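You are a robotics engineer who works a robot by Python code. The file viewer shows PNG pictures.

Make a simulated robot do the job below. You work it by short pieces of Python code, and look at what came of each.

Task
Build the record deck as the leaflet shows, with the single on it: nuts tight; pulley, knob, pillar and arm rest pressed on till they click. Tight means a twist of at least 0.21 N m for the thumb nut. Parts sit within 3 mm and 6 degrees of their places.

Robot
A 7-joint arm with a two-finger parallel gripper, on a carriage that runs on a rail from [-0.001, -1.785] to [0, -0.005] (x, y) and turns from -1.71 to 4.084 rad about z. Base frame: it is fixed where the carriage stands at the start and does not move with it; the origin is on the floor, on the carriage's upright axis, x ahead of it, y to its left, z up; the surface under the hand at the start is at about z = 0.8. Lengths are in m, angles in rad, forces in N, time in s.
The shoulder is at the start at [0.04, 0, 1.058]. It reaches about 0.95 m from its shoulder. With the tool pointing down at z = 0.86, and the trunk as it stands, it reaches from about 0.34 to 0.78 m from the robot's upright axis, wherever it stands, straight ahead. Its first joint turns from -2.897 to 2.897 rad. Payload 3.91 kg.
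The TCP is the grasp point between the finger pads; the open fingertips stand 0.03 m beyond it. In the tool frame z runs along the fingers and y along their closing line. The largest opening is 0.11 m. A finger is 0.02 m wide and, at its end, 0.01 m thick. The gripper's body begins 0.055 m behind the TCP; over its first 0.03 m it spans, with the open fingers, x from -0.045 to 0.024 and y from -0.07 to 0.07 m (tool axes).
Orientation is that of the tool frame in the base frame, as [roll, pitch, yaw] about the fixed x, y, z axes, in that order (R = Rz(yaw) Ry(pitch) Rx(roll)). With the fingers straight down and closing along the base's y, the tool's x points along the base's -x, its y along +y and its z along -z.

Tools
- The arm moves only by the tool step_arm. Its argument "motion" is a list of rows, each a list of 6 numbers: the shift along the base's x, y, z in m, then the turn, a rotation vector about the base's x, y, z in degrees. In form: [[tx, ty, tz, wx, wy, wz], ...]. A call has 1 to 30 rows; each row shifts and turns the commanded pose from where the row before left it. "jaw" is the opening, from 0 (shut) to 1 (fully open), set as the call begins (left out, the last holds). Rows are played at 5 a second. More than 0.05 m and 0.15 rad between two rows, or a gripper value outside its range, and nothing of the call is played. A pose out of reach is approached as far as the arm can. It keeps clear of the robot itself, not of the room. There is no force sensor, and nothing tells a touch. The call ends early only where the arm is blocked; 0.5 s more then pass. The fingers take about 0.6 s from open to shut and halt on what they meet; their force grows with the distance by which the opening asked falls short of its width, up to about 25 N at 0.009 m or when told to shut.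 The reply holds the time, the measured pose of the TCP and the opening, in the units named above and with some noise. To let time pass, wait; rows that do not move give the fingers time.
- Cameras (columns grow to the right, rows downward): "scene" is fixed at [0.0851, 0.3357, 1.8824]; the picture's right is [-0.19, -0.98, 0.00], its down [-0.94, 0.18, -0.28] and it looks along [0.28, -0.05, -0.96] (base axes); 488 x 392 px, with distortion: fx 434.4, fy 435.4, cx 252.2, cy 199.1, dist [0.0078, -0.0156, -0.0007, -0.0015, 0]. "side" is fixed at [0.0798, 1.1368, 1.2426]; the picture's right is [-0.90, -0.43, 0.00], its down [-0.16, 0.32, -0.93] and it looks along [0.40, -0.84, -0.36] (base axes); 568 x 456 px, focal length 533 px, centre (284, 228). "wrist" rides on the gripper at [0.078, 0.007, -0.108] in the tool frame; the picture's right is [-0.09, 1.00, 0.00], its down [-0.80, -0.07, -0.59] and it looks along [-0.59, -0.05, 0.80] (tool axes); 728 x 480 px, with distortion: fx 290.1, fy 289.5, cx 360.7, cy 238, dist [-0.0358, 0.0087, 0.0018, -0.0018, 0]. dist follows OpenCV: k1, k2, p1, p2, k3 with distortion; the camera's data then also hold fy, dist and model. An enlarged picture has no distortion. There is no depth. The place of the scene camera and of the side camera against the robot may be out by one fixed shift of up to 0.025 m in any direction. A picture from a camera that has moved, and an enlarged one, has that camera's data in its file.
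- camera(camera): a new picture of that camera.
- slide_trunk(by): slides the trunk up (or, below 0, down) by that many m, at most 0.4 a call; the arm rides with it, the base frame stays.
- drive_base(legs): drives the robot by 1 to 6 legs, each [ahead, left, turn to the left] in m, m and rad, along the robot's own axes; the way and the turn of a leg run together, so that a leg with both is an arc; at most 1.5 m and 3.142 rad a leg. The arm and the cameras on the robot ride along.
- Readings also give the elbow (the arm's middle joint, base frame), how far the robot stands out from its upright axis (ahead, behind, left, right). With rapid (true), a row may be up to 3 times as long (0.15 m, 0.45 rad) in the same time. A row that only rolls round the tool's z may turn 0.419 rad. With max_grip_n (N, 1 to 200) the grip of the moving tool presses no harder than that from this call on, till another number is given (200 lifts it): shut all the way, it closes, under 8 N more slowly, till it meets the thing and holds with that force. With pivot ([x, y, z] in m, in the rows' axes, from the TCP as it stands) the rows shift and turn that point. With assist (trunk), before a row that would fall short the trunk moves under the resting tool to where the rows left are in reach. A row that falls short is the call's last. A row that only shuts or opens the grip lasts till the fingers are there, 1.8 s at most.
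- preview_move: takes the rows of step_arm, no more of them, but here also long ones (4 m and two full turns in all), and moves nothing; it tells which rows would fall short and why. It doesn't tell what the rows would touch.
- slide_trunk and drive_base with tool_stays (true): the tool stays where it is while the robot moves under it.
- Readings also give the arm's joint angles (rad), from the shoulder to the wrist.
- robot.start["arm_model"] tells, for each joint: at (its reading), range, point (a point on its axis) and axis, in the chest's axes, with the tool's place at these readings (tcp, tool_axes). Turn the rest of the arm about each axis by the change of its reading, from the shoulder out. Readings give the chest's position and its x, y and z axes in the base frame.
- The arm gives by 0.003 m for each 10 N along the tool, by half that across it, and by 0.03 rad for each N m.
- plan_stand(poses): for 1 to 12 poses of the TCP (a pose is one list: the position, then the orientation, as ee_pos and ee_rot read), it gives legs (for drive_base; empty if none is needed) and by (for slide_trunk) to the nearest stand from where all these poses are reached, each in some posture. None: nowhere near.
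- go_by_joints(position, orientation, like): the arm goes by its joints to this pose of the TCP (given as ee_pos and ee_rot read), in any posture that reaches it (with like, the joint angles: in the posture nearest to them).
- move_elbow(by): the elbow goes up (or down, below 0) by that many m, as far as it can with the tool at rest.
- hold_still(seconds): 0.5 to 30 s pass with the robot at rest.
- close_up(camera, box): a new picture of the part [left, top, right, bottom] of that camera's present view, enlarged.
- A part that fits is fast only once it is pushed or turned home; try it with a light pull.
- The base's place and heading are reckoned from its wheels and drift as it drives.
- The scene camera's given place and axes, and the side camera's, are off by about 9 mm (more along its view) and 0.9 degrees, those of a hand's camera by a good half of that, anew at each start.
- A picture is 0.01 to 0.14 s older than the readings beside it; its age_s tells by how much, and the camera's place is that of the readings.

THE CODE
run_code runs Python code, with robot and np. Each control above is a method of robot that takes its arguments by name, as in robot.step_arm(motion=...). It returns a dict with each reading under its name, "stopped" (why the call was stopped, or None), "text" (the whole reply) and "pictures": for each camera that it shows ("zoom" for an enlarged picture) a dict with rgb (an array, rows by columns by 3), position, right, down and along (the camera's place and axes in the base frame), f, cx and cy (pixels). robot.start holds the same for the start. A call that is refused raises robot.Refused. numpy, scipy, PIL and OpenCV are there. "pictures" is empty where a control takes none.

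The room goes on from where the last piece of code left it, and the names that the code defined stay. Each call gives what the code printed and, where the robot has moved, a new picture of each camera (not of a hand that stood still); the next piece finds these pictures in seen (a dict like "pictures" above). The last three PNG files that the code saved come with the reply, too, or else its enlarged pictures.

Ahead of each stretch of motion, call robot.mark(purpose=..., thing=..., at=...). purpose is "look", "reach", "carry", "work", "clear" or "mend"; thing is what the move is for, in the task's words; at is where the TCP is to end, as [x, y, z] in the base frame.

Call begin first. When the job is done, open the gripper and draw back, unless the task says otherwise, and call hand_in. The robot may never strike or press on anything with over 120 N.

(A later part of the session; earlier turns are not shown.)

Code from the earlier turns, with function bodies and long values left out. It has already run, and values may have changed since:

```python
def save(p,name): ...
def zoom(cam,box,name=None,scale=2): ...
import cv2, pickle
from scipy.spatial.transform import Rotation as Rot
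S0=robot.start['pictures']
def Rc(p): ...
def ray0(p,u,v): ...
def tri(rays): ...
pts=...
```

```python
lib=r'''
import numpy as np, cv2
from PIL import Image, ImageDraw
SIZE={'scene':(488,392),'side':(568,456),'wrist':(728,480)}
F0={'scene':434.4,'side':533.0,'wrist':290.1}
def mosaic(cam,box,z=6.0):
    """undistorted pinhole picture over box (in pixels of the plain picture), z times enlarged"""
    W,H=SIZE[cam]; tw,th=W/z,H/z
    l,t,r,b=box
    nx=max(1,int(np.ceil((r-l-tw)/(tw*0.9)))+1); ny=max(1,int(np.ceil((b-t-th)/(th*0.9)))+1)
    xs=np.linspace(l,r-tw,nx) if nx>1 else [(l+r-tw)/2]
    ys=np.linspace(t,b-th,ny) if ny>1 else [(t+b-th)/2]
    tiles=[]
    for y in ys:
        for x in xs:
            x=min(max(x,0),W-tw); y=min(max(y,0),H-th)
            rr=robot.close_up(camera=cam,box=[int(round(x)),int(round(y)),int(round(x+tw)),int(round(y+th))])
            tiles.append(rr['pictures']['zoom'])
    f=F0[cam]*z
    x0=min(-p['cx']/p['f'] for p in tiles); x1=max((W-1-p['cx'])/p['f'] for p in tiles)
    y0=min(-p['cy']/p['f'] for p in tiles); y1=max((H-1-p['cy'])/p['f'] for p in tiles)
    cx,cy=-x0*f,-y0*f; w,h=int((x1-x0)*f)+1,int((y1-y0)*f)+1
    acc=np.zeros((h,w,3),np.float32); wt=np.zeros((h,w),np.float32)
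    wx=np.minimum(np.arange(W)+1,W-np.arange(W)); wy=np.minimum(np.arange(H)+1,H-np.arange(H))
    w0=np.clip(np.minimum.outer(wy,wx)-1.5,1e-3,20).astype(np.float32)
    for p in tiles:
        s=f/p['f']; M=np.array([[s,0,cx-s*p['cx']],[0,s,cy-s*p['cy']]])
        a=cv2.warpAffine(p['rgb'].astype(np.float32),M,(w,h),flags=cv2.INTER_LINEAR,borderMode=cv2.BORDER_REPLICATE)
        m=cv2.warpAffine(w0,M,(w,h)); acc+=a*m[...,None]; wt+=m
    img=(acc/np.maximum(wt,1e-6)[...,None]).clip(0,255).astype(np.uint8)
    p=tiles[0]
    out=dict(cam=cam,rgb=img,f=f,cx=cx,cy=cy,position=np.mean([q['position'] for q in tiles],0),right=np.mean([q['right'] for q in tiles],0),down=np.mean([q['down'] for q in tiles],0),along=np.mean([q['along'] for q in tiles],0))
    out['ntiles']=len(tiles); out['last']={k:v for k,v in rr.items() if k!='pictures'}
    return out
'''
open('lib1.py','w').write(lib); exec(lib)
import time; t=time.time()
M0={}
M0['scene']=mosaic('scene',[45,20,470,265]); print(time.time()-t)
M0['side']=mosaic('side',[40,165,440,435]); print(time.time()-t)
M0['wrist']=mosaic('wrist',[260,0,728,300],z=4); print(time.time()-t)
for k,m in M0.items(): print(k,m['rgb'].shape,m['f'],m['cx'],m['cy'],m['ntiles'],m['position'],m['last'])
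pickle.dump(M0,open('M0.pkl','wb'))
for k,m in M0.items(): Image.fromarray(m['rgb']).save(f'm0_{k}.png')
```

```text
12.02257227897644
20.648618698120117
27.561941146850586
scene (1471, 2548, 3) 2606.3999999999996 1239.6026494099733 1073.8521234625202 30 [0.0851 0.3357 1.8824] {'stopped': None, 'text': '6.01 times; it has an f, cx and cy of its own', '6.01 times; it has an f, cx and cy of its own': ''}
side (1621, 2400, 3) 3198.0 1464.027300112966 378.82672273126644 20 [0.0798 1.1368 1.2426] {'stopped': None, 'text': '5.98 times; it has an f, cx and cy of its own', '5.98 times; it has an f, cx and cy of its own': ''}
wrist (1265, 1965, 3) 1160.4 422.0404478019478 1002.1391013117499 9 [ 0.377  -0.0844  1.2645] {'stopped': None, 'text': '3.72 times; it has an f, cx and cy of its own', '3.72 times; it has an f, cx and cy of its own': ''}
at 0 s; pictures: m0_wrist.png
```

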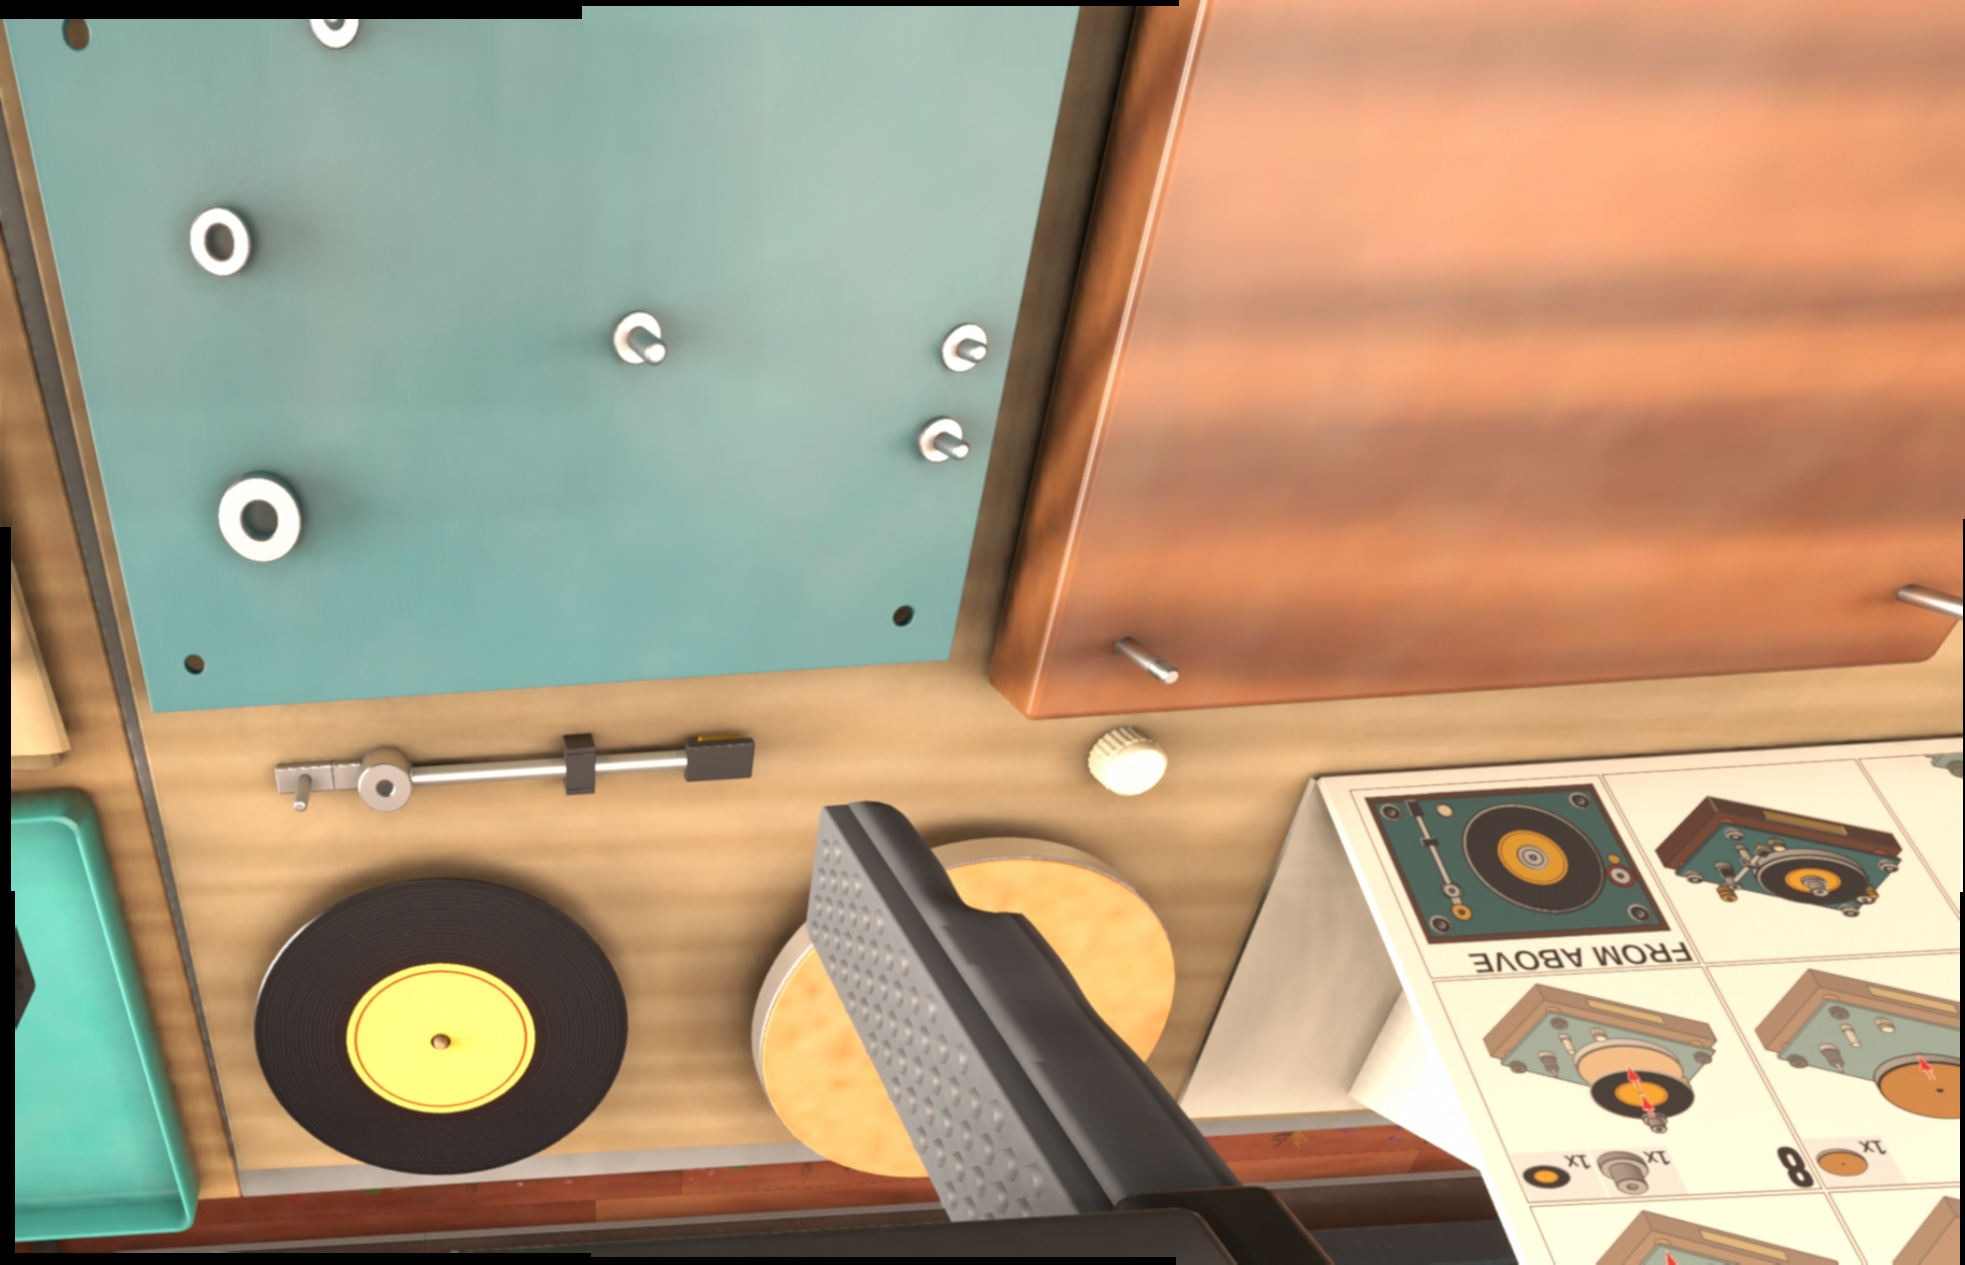

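View /workdir/runs/start0/m0_scene.png

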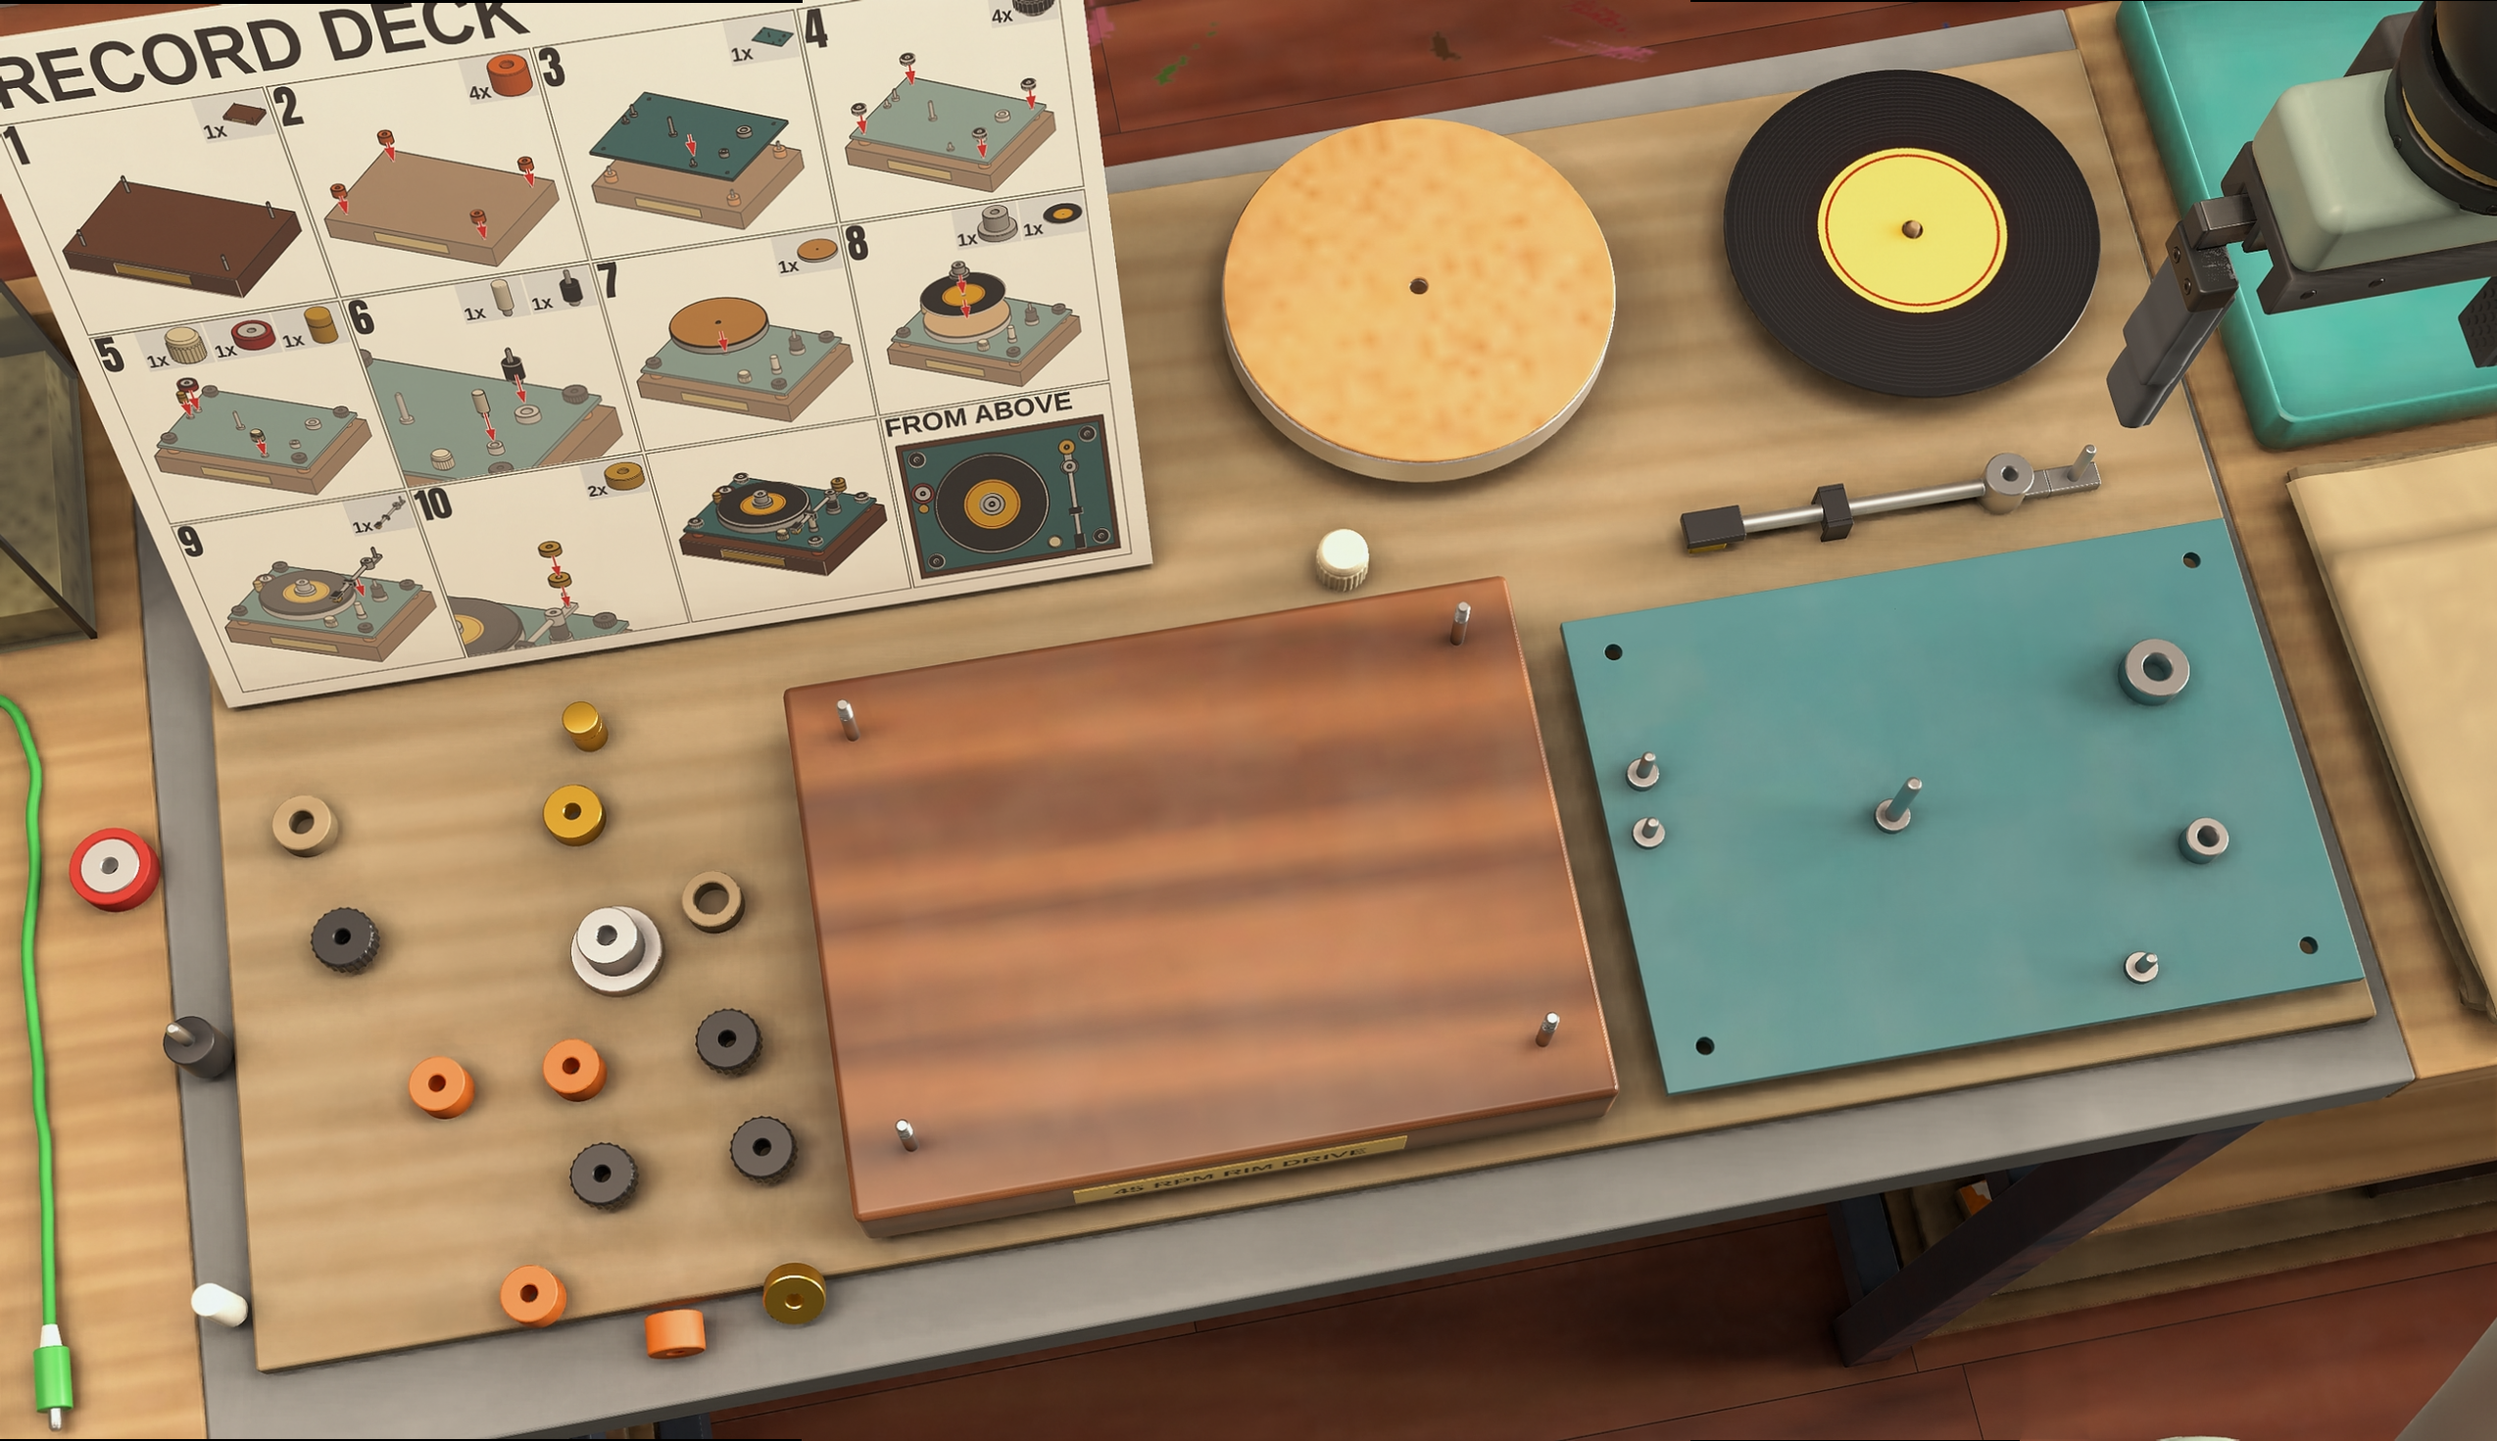

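View /workdir/runs/start0/m0_side.png

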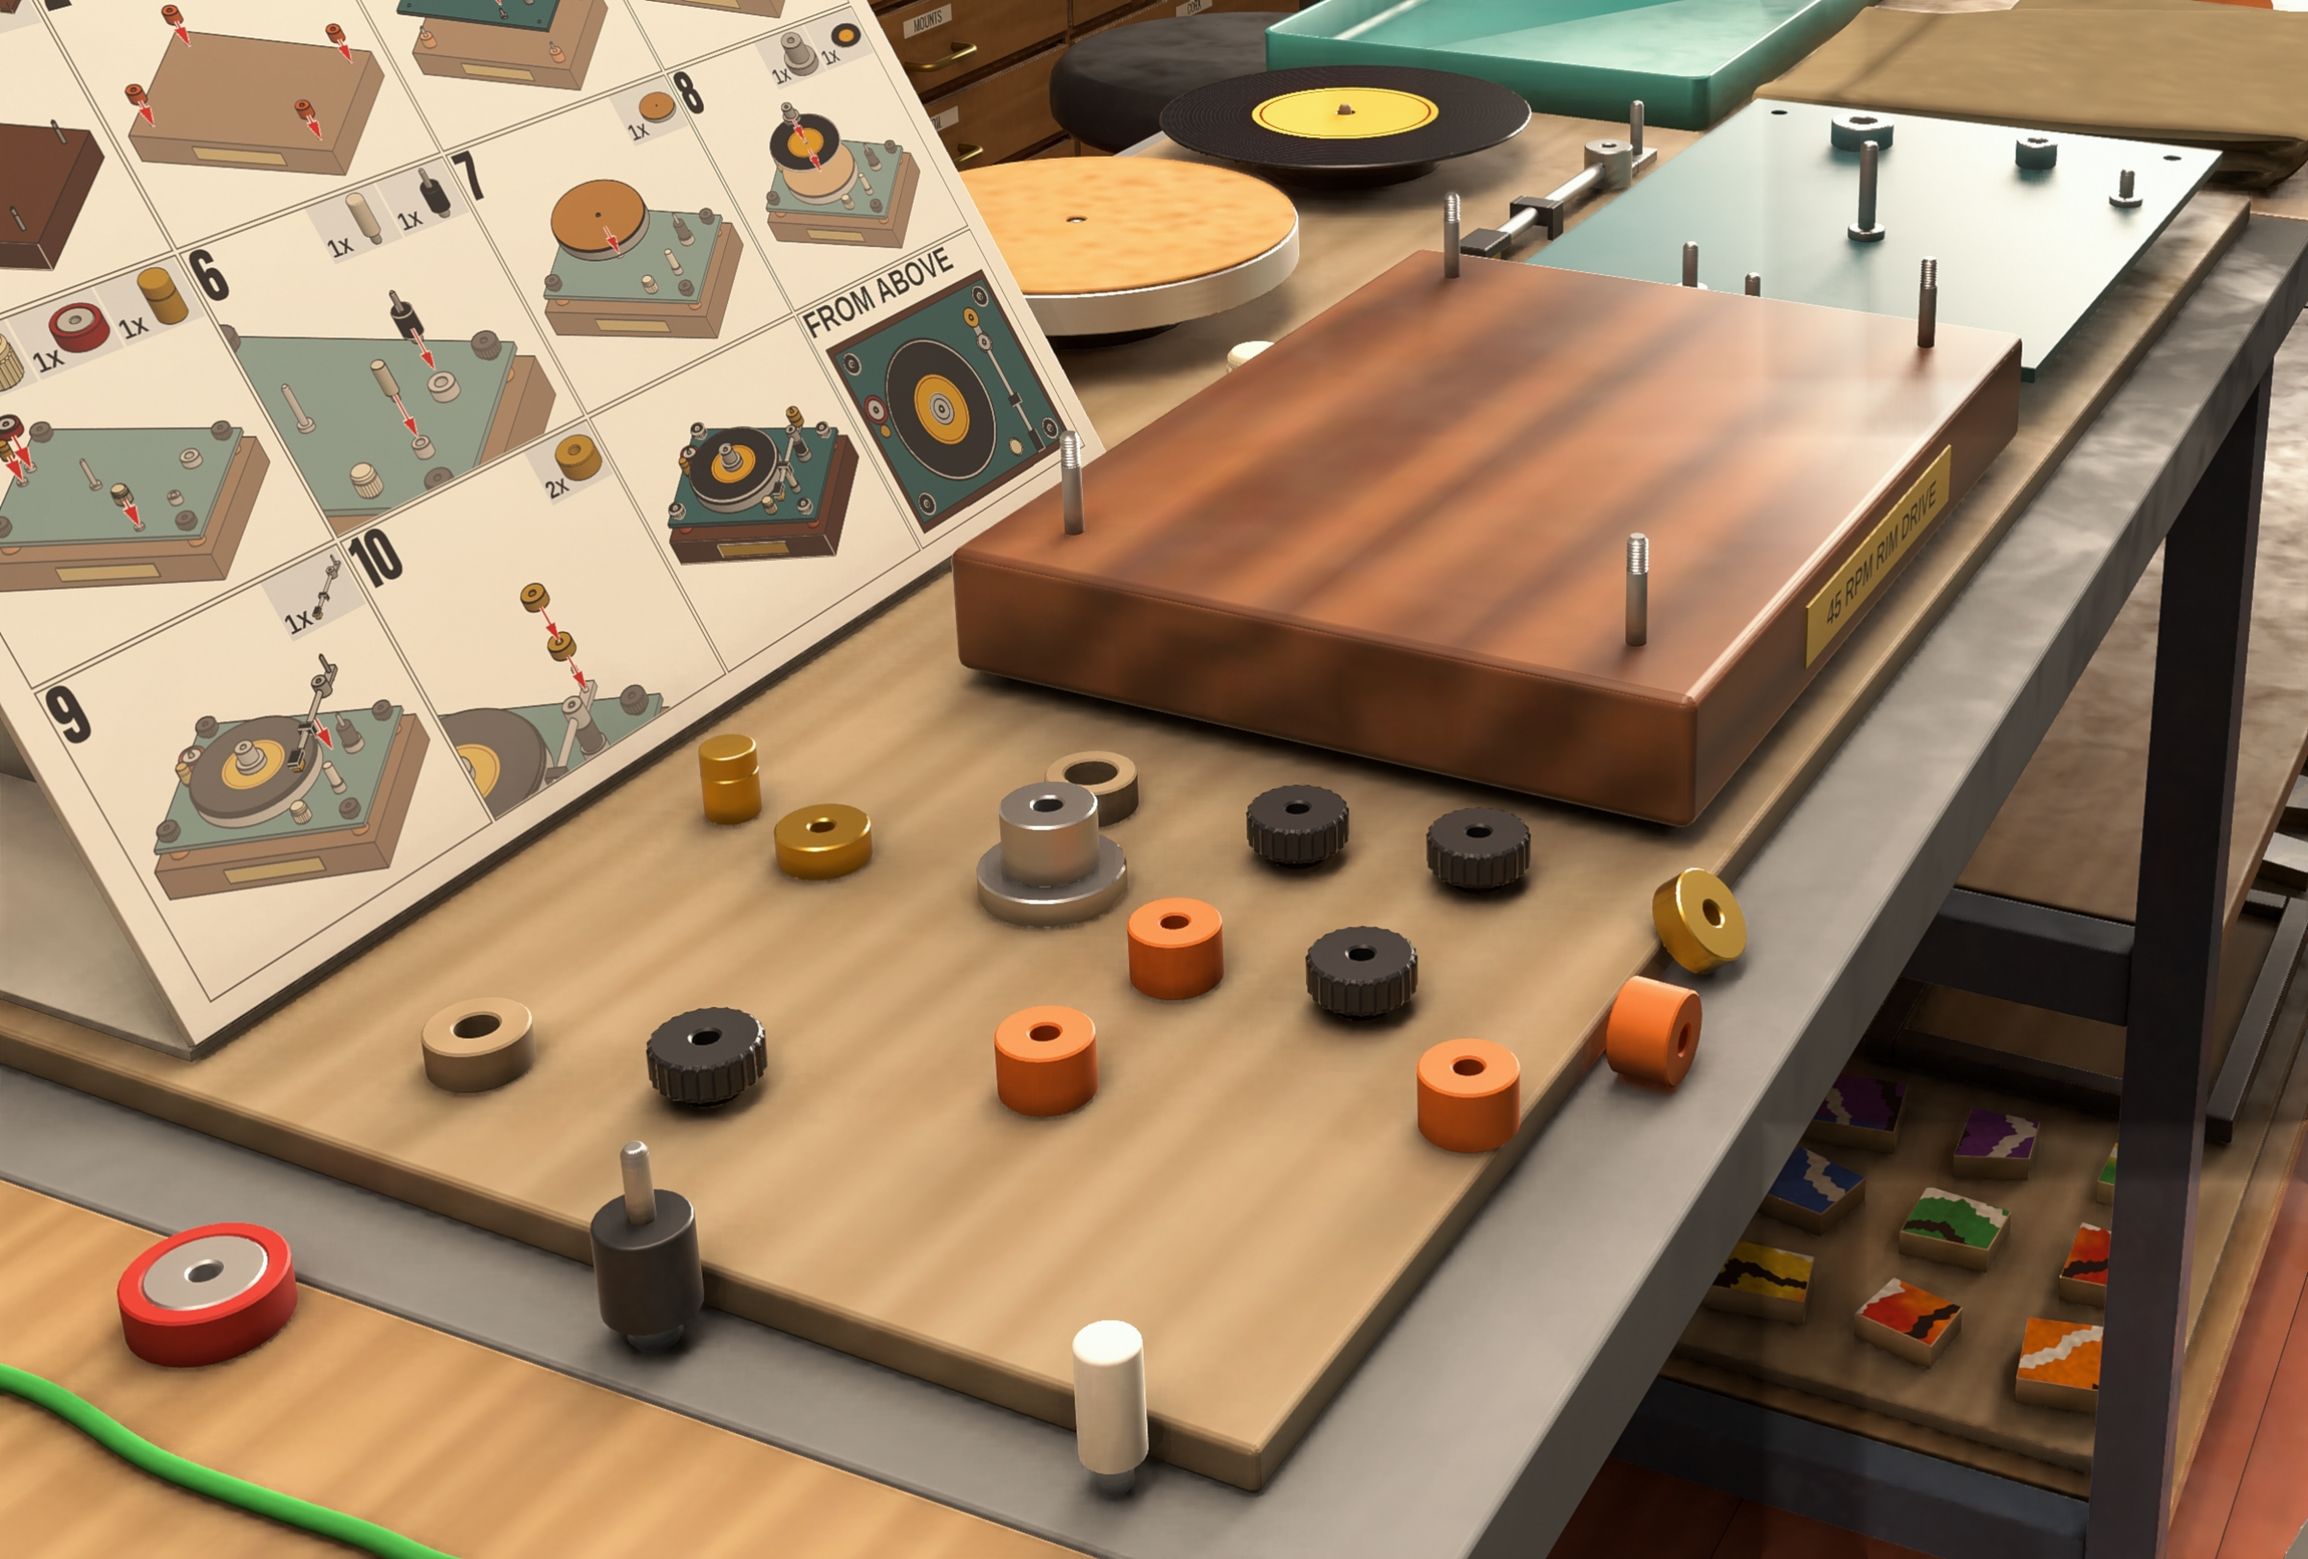

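```python
sc=dict(bFL=(919,1157),tFL=(912,1138),bBL=(861,742),tBL=(852,712),bBR=(1472,646),tBR=(1478,612),bFR=(1558,1051),tFR=(1567,1029),
hBL=(1629,659),hBR=(2213,565),hFR=(2331,955),hFL=(1721,1056),cBL=(1578,630),cBR=(2245,524),cFR=(2388,988),cFL=(1685,1104),
spT=(1933,792),spC=(1912,822),sockP=(2179,674),sockR=(2229,845),pinK=(2173,968),pinI=(1665,765),pinP=(1668,832),single=(1931,232),platter=(1433,289),
hub=(2029,478),armpin=(2112,454),knob=(1356,555),pulley=(588,725),w1=(577,820),puck=(613,944),nest2=(718,908),nest1=(304,830),
n1=(345,946),n2=(734,1049),n3=(769,1159),n4=(608,1185),s1=(441,1094),s2=(576,1076),s3=(534,1306),red=(110,874),pillar=(174,1041),rest=(210,1313),w2=(801,1314),brdFL=(260,1381),brdFR=(2398,1025))
sd=dict(bFL=(1647,645),tFL=(1649,541),bBL=(1081,534),tBL=(1077,437),bBR=(1462,277),tBR=(1462,197),bFR=(1940,346),tFR=(1942,261),
hBR=(1791,113),hFR=(2187,159),cBR=(1768,100),cFR=(2237,152),cFL=(2049,371),spT=(1882,144),spC=(1879,232),sockP=(1876,122),sockR=(2050,143),pinK=(2141,172),pinI=(1702,245),pinP=(1765,277),
single=(1354,113),platter=(1083,220),hub=(1619,148),armpin=(1648,102),pulley=(732,753),w1=(827,830),puck=(1054,809),nest2=(1099,776),nest1=(480,1031),
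n1=(709,1043),n2=(1306,812),n3=(1489,836),n4=(1370,960),s1=(1052,1039),s2=(1183,927),s3=(1479,1073),red=(205,1278),pillar=(638,1156),rest=(1115,1350),w2=(1725,918),brdFL=(1270,1463),brdFR=(2264,200))
wr=dict(hFR=(76,33),hBR=(194,663),hBL=(903,615),cBR=(153,712),cBL=(949,658),spT=(654,352),spC=(638,338),sockP=(259,519),sockR=(219,241),pinI=(960,449),pinP=(978,351),bBR=(1124,646),tBR=(1171,676),bBL=(1906,594),single=(441,1041),hub=(385,788),armpin=(299,806),knob=(1129,768))
def Ree(rpy): return Rot.from_euler('xyz',rpy).as_matrix()
M0['wrist']['ee']=(np.array(robot.start['ee_pos']),Ree(robot.start['ee_rot']))
for k in M0: M0[k]['cam']=k
OBS=[]
for k,v in sc.items(): OBS.append((M0['scene'],k,np.array(v)*2548/2522))
for k,v in sd.items(): OBS.append((M0['side'],k,np.array(v)*2400/2324))
for k,v in wr.items(): OBS.append((M0['wrist'],k,np.array(v,float)))
lib=r'''
from scipy.spatial.transform import Rotation as Rot
from scipy.optimize import least_squares
CAL={'scene':np.zeros(6),'side':np.zeros(6),'wrist':np.zeros(6)}   # shift and turn in each camera's own axes
def orth(R):
    u,s,vt=np.linalg.svd(R); return u@vt
def campose(p,cal=None):
    c=(cal or CAL)[p['cam']]
    if '_R' not in p: p['_R']=orth(np.array([p['right'],p['down'],p['along']],float))
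    R=p['_R']
    return np.array(p['position'])+R.T@c[:3], Rot.from_rotvec(c[3:]).as_matrix().T@R
def proj(p,X,cal=None):
    o,R=campose(p,cal); Y=(np.asarray(X)-o)@R.T
    return np.stack([p['cx']+p['f']*Y[...,0]/Y[...,2],p['cy']+p['f']*Y[...,1]/Y[...,2]],-1)
def ray(p,u,v,cal=None):
    o,R=campose(p,cal); d=R.T@np.array([(u-p['cx'])/p['f'],(v-p['cy'])/p['f'],1.]); return o,d/np.linalg.norm(d)
def onz(p,u,v,z):
    o,d=ray(p,u,v); return o+d*(z-o[2])/d[2]
'''
open('lib2.py','w').write(lib); exec(lib)
LEVEL=[['bFL','bBL','bBR','bFR'],['tFL','tBL','tBR','tFR'],['hBL','hBR','hFR','hFL','cBL','cBR','cFR','cFL'],['n1','n2','n3','n4'],['s1','s2','s3'],['brdFL','brdFR'],['nest1','nest2']]
VERT=[('bFL','tFL'),('bBL','tBL'),('bBR','tBR'),('bFR','tFR'),('spT','spC')]
def BA(OBS,extra=None):
    names=sorted({k for _,k,_ in OBS}); idx={k:i for i,k in enumerate(names)}
    X0=[]
    for k in names:
        rs=[ray(p,*uv) for p,kk,uv in OBS if kk==k]
        X0.append(tri(rs)[0] if len(rs)>1 else rs[0][0]+rs[0][1]*(0.83-rs[0][0][2])/rs[0][1][2])
    groups={}
    for p,k,uv in OBS: groups.setdefault(id(p),(p,[],[])); groups[id(p)][1].append(idx[k]); groups[id(p)][2].append(uv)
    def res(x,det=False):
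        cal={'scene':x[:6],'side':x[6:12],'wrist':x[12:18]}; X=x[18:].reshape(-1,3); r=[]
        for p,ii,uv in groups.values(): r.append(((proj(p,X[ii],cal)-np.array(uv))/p.get('sig',1.2)).ravel())
        if det: return r
        for c,(st,sr) in {'scene':(.015,.012),'side':(.015,.012),'wrist':(.004,.007)}.items(): r+= [cal[c][:3]/st,cal[c][3:]/sr]
        for L in LEVEL:
            z=np.array([X[idx[k],2] for k in L if k in idx]); r.append((z-z.mean())/0.0002)
        for a,b in VERT: r.append((X[idx[a],:2]-X[idx[b],:2])/0.0002)
        if extra: r+=extra({k:X[i] for k,i in idx.items()},cal)
        return np.concatenate(r)
    s=least_squares(res,np.r_[CAL['scene'],CAL['side'],CAL['wrist'],np.ravel(X0)],x_scale=1e-3,loss='soft_l1',f_scale=2)
    x=s.x; CAL.update({'scene':x[:6],'side':x[6:12],'wrist':x[12:18]})
    for (p,ii,uv),r in zip(groups.values(),res(x,True)):
        e=np.linalg.norm(r.reshape(-1,2),axis=1)*p.get('sig',1.2); print(p['cam'],'rms',np.sqrt((e**2).mean()).round(2),[(names[i],round(v,1)) for i,v in zip(ii,e) if v>2.5])
    return {k:x[18:].reshape(-1,3)[i] for k,i in idx.items()}
P=BA(OBS)
print(CAL)
for k,v in P.items(): print(k,v)
```

```text
scene rms 0.98 [('brdFL', np.float64(4.2))]
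side rms 0.63 []
wrist rms 0.91 []
{'scene': array([-0.0019, -0.0025,  0.0076, -0.0104, -0.0043,  0.0014]), 'side': array([-0.0006,  0.014 ,  0.0015,  0.0122, -0.0011,  0.0139]), 'wrist': array([-0.0003,  0.0006, -0.0012,  0.0128,  0.0001, -0.002 ])}
armpin [ 0.5787 -0.1518  0.8441]
bBL [0.5403 0.4135 0.8593]
bBR [0.5351 0.1501 0.8593]
bFL [0.3566 0.4174 0.8593]
bFR [0.3516 0.1537 0.8593]
brdFL [0.3239 0.7045 0.8127]
brdFR [ 0.3074 -0.2111  0.8127]
cBL [0.5432 0.0988 0.8367]
cBR [ 0.5379 -0.2033  0.8367]
cFL [0.3249 0.1028 0.8367]
cFR [ 0.3189 -0.1996  0.8367]
hBL [0.5255 0.0795 0.8367]
hBR [ 0.5205 -0.1837  0.8367]
hFL [0.3424 0.0831 0.8367]
hFR [ 0.3373 -0.1804  0.8367]
hub [ 0.5799 -0.1179  0.8313]
knob [0.6015 0.1855 0.8254]
n1 [0.5027 0.6472 0.8283]
n2 [0.4258 0.4899 0.8283]
n3 [0.3757 0.482  0.8283]
n4 [0.3772 0.5499 0.8282]
nest1 [0.5603 0.6608 0.8246]
nest2 [0.4911 0.4887 0.8246]
pillar [0.4665 0.7149 0.8501]
pinI [0.4656 0.0811 0.8594]
pinK [ 0.3409 -0.1072  0.8508]
pinP [0.4389 0.0849 0.8513]
platter [0.7117 0.1291 0.8531]
puck [0.4779 0.5325 0.8389]
pulley [0.5824 0.532  0.833 ]
red [0.5605 0.7495 0.8142]
rest [0.3522 0.714  0.8372]
s1 [0.4291 0.6136 0.8292]
s2 [0.426  0.5567 0.8292]
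s3 [0.3319 0.5855 0.8292]
single [ 0.7072 -0.105   0.8372]
sockP [ 0.4692 -0.149   0.8475]
sockR [ 0.3897 -0.1476  0.8471]
spC [ 0.4271 -0.0204  0.8399]
spT [ 0.427  -0.0205  0.8764]
tBL [0.5402 0.4135 0.8905]
tBR [0.535  0.1502 0.8905]
tFL [0.3566 0.4173 0.8905]
tFR [0.3516 0.1537 0.8904]
w1 [0.5432 0.5438 0.8238]
w2 [0.3104 0.4796 0.818 ]
at 0 s; pictures: none, as the robot has not moved
```

```python
W0f=mosaic('wrist',[100,170,600,400],z=4); W0f['cam']='wrist'; W0f['ee']=M0['wrist']['ee']
Image.fromarray(W0f['rgb']).save('a.png')
lib=r'''
AM=robot.start['arm_model']
Q0=np.array(AM['at']); QR=np.array(AM['range']); PT=np.array(AM['point']); AX=np.array(AM['axis']); AX/=np.linalg.norm(AX,axis=1)[:,None]
TCP0=np.array(AM['tcp']); RT0=orth(np.array(AM['tool_axes']).T)
def fk(q,chest=np.array([-0.0008,-0.0008,1.0583]),allp=False):
    R=np.eye(3); t=np.zeros(3); pts=[]; axs=[]
    for i in range(7):
        pts.append(R@PT[i]+t+chest); axs.append(R@AX[i])
        Ri=Rot.from_rotvec(AX[i]*(q[i]-Q0[i])).as_matrix()
        t=R@(PT[i]-Ri@PT[i])+t; R=R@Ri
    if allp: return R@TCP0+t+chest,R@RT0,np.array(pts),np.array(axs)
    return R@TCP0+t+chest,R@RT0
def ik(p,R,q0,chest=np.array([-0.0008,-0.0008,1.0583]),w=0.003):
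    def r(q):
        a,B=fk(q,chest); return np.r_[a-p,0.3*Rot.from_matrix(B@R.T).as_rotvec(),w*(q-q0)]
    s=least_squares(r,np.clip(q0,QR[:,0]+1e-3,QR[:,1]-1e-3),bounds=(QR[:,0],QR[:,1]))
    return s.x,np.linalg.norm(s.fun[:3]),np.linalg.norm(s.fun[3:6])/0.3
RD=np.diag([-1.,1,-1])
def Rz(a): return Rot.from_euler('z',a,degrees=True).as_matrix()
def Ry(a): return Rot.from_euler('y',a,degrees=True).as_matrix()
def Rx(a): return Rot.from_euler('x',a,degrees=True).as_matrix()
def tool(yaw=0,tilt=0,roll=0):
    "fingers down, then tipped by tilt toward the heading yaw; roll about the fingers"
    return Rz(yaw)@Ry(-tilt)@RD@Rz(roll)
'''
open('lib3.py','w').write(lib); exec(lib)
print(np.linalg.norm(PT[3]-PT[1]),np.linalg.norm(PT[5]-PT[3]))
for k,z in [('s1',.82),('n1',.822),('pulley',.824),('w1',.818),('puck',.83),('pillar',.825),('rest',.826),('red',.81)]:
    yaw=np.degrees(np.arctan2(P[k][1],P[k][0]-.04))
    for tilt in [0,10,20,30,40,50,60,70]:
        R=tool(yaw,tilt); p=np.r_[P[k][:2],z]-R[:,2]*0.024
        q,e,er=ik(p,R,np.array([-0.9,1,0,0.7,0,1.2,0]),w=0.0005)
        if e<0.0005: print(k,round(yaw),tilt,q,e); 
        if e<0.0005 and q[3]>0.6: break
```

```text
0.3818560330805315 0.36196095093255576
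s1 58 0 [-1.0011  1.2815  0.0136  0.6211 -0.0138  1.2391  0.0039] 7.731440553293767e-07
n1 54 20 [-0.9475  1.2472  0.0064  0.726  -0.0076  0.8194  0.0026] 3.4400786768180034e-07
pulley 44 10 [-0.7811  1.2432 -0.0169  0.6988  0.0184  1.0252 -0.0066] 1.7314374647080617e-07
w1 47 0 [-0.8248  1.4203 -0.0058  0.3408  0.0058  1.3806 -0.0011] 6.464566891248121e-06
w1 47 10 [-0.8288  1.1666 -0.0119  0.8749  0.0135  0.9257 -0.0061] 5.067024593191327e-07
puck 51 0 [-0.8837  1.1002 -0.0033  0.9662  0.0033  1.0752 -0.0018] 5.171853798984236e-07
pillar 59 30 [-1.0273  1.2727  0.0147  0.7131 -0.0196  0.6324  0.0078] 5.47066716743532e-07
rest 66 10 [-1.1537  1.3895  0.0219  0.3916 -0.0228  1.186   0.004 ] 3.5441829814080898e-06
rest 66 20 [-1.1428  1.1693  0.0365  0.8767 -0.0457  0.7472  0.0206] 7.064793962136964e-07
red 55 60 [-0.963   1.4533  0.001   0.6219 -0.0011  0.0193 -0.    ] 1.1477524582493707e-06
at 0 s; pictures: none, as the robot has not moved
```

```python
lib=r'''
def crop(p,c,hw=100,s=4,name=None,pts=None,curves=None,hh=None,grid=True):
    hh=hh or hw
    u0,v0=int(round(c[0]-hw)),int(round(c[1]-hh))
    M=np.array([[s,0,-u0*s],[0,s,-v0*s]],float)
    im=Image.fromarray(cv2.warpAffine(p['rgb'],M,(int(2*hw*s),int(2*hh*s)),flags=cv2.INTER_CUBIC)); d=ImageDraw.Draw(im)
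    if grid:
        st=10 if s>=4 else (20 if s>=2 else 50)
        for u in range((u0//st+1)*st,int(u0+2*hw),st):
            d.line([((u-u0)*s,0),((u-u0)*s,6)],fill=(0,255,255)); d.text(((u-u0)*s-10,7),str(u),fill=(0,255,255))
        for v in range((v0//st+1)*st,int(v0+2*hh),st):
            d.line([(0,(v-v0)*s),(6,(v-v0)*s)],fill=(0,255,255)); d.text((8,(v-v0)*s-5),str(v),fill=(0,255,255))
    for cv in (curves or []):
        col=(0,255,0)
        if isinstance(cv,tuple): cv,col=cv
        for a in np.asarray(cv): 
            x,y=(a[0]-u0)*s,(a[1]-v0)*s; d.ellipse([x-1,y-1,x+1,y+1],fill=col)
    for a in (pts if pts is not None else []):
        x,y=(a[0]-u0)*s,(a[1]-v0)*s; d.line([x-6,y,x+6,y],fill=(255,0,255)); d.line([x,y-6,x,y+6],fill=(255,0,255))
    if name: im.save(name)
    return im
def sheet(ims,name,cols=None):
    cols=cols or len(ims); w=max(i.width for i in ims); h=max(i.height for i in ims); rows=(len(ims)+cols-1)//cols
    S=Image.new('RGB',(w*cols,h*rows))
    for k,i in enumerate(ims): S.paste(i,((k%cols)*w,(k//cols)*h))
    S.save(name)
def T(ee,x): return ee[0]+np.asarray(x)@ee[1].T
'''
open('lib4.py','w').write(lib); exec(lib)
ee=W0f['ee']
tips=np.array([[sx*0.01,sy*0.055,z] for sx in(-1,1) for sy in (-1,1) for z in (0.03,0.02,0.01,0,-.01,-.02)])
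crop(W0f,np.array(W0f['rgb'].shape[1::-1])/2,hw=W0f['rgb'].shape[1]//2,hh=W0f['rgb'].shape[0]//2,s=1,name='a.png',pts=proj(W0f,T(ee,tips)))
crop(M0['scene'],(2330,300),hw=220,hh=200,s=3,name='b.png',pts=proj(M0['scene'],T(ee,tips)));
```

```text
at 0 s; pictures: b.png
```

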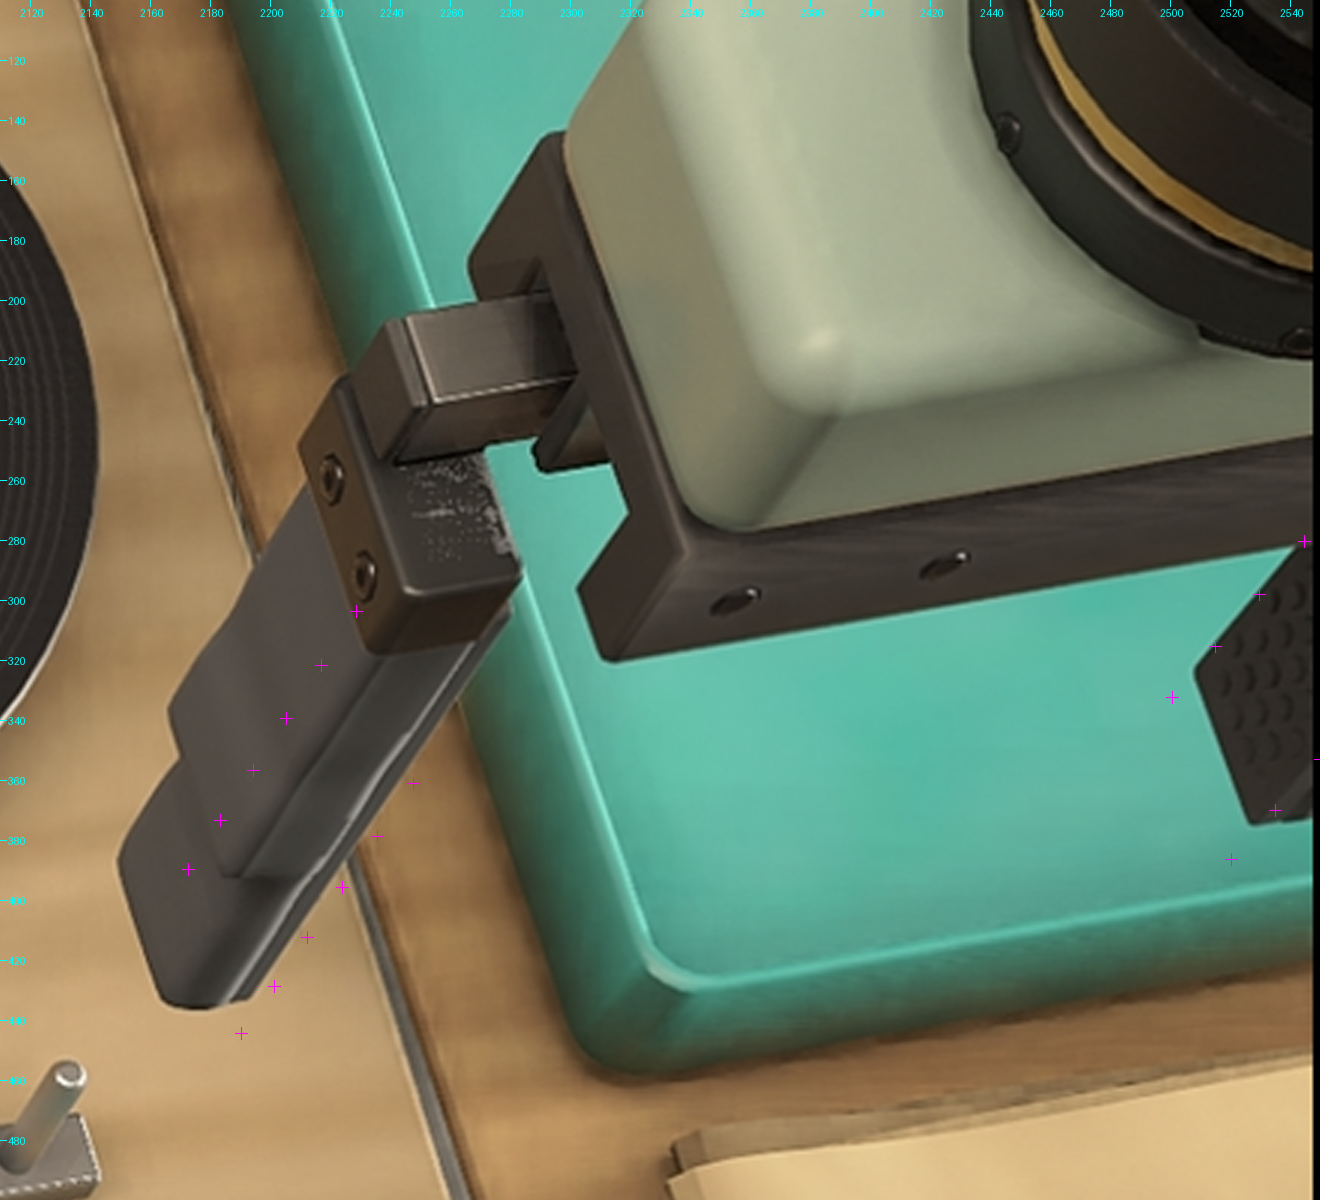

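View /workdir/runs/start0/a.png

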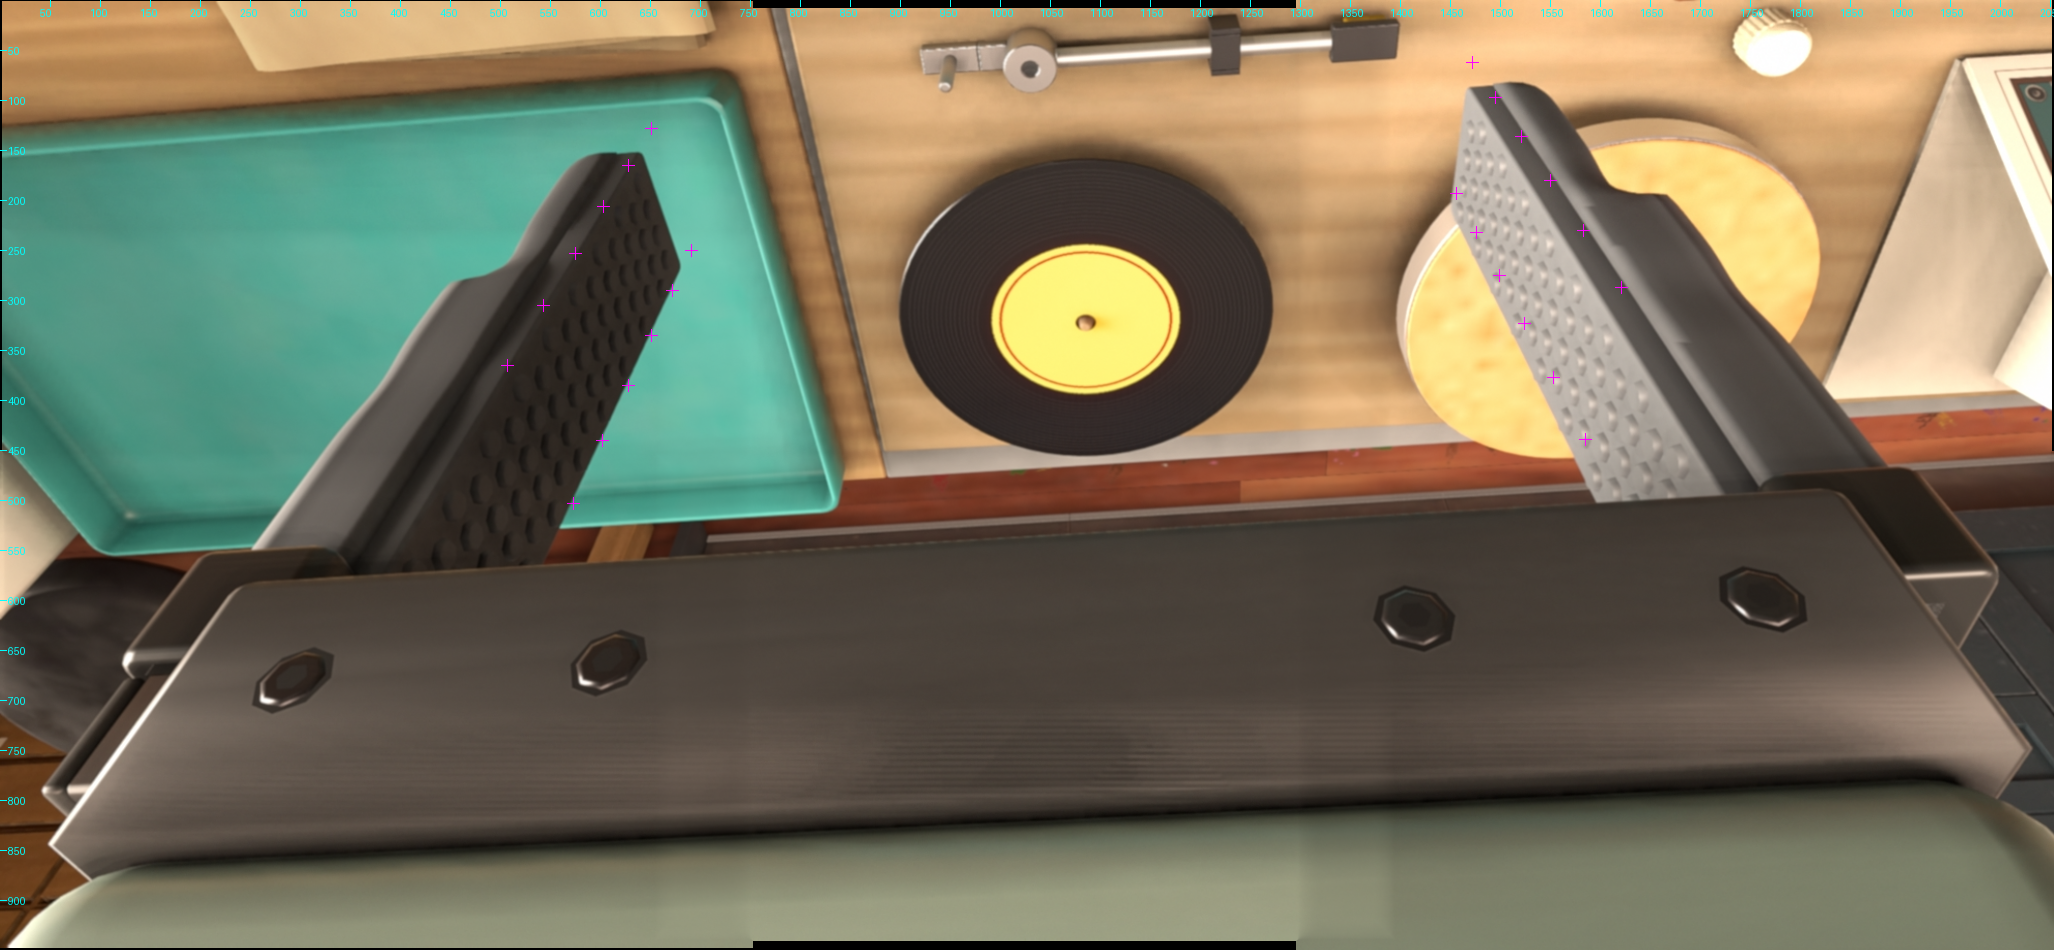

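```python
for i in range(5):
    r=robot.camera(camera='wrist'); p=r['pictures']['wrist']
    print({k:v for k,v in r.items() if k not in('pictures',)}, p['position'].tolist(),p['along'].tolist())
print(robot.preview_move(motion=[[-0.03,0.65,-0.25,0,0,0]])['text'])
```

```text
{'stopped': None, 'text': 'taken', 'taken': ''} [0.377, -0.0844, 1.2645] [0.5925, -0.0526, -0.8039]
{'stopped': None, 'text': 'taken', 'taken': ''} [0.377, -0.0844, 1.2645] [0.5925, -0.0526, -0.8039]
{'stopped': None, 'text': 'taken', 'taken': ''} [0.377, -0.0844, 1.2645] [0.5925, -0.0526, -0.8039]
{'stopped': None, 'text': 'taken', 'taken': ''} [0.377, -0.0844, 1.2645] [0.5925, -0.0526, -0.8039]
{'stopped': None, 'text': 'taken', 'taken': ''} [0.377, -0.0844, 1.2645] [0.5925, -0.0526, -0.8039]
every row is in reach
at 0 s; pictures: scene, wrist, side
```

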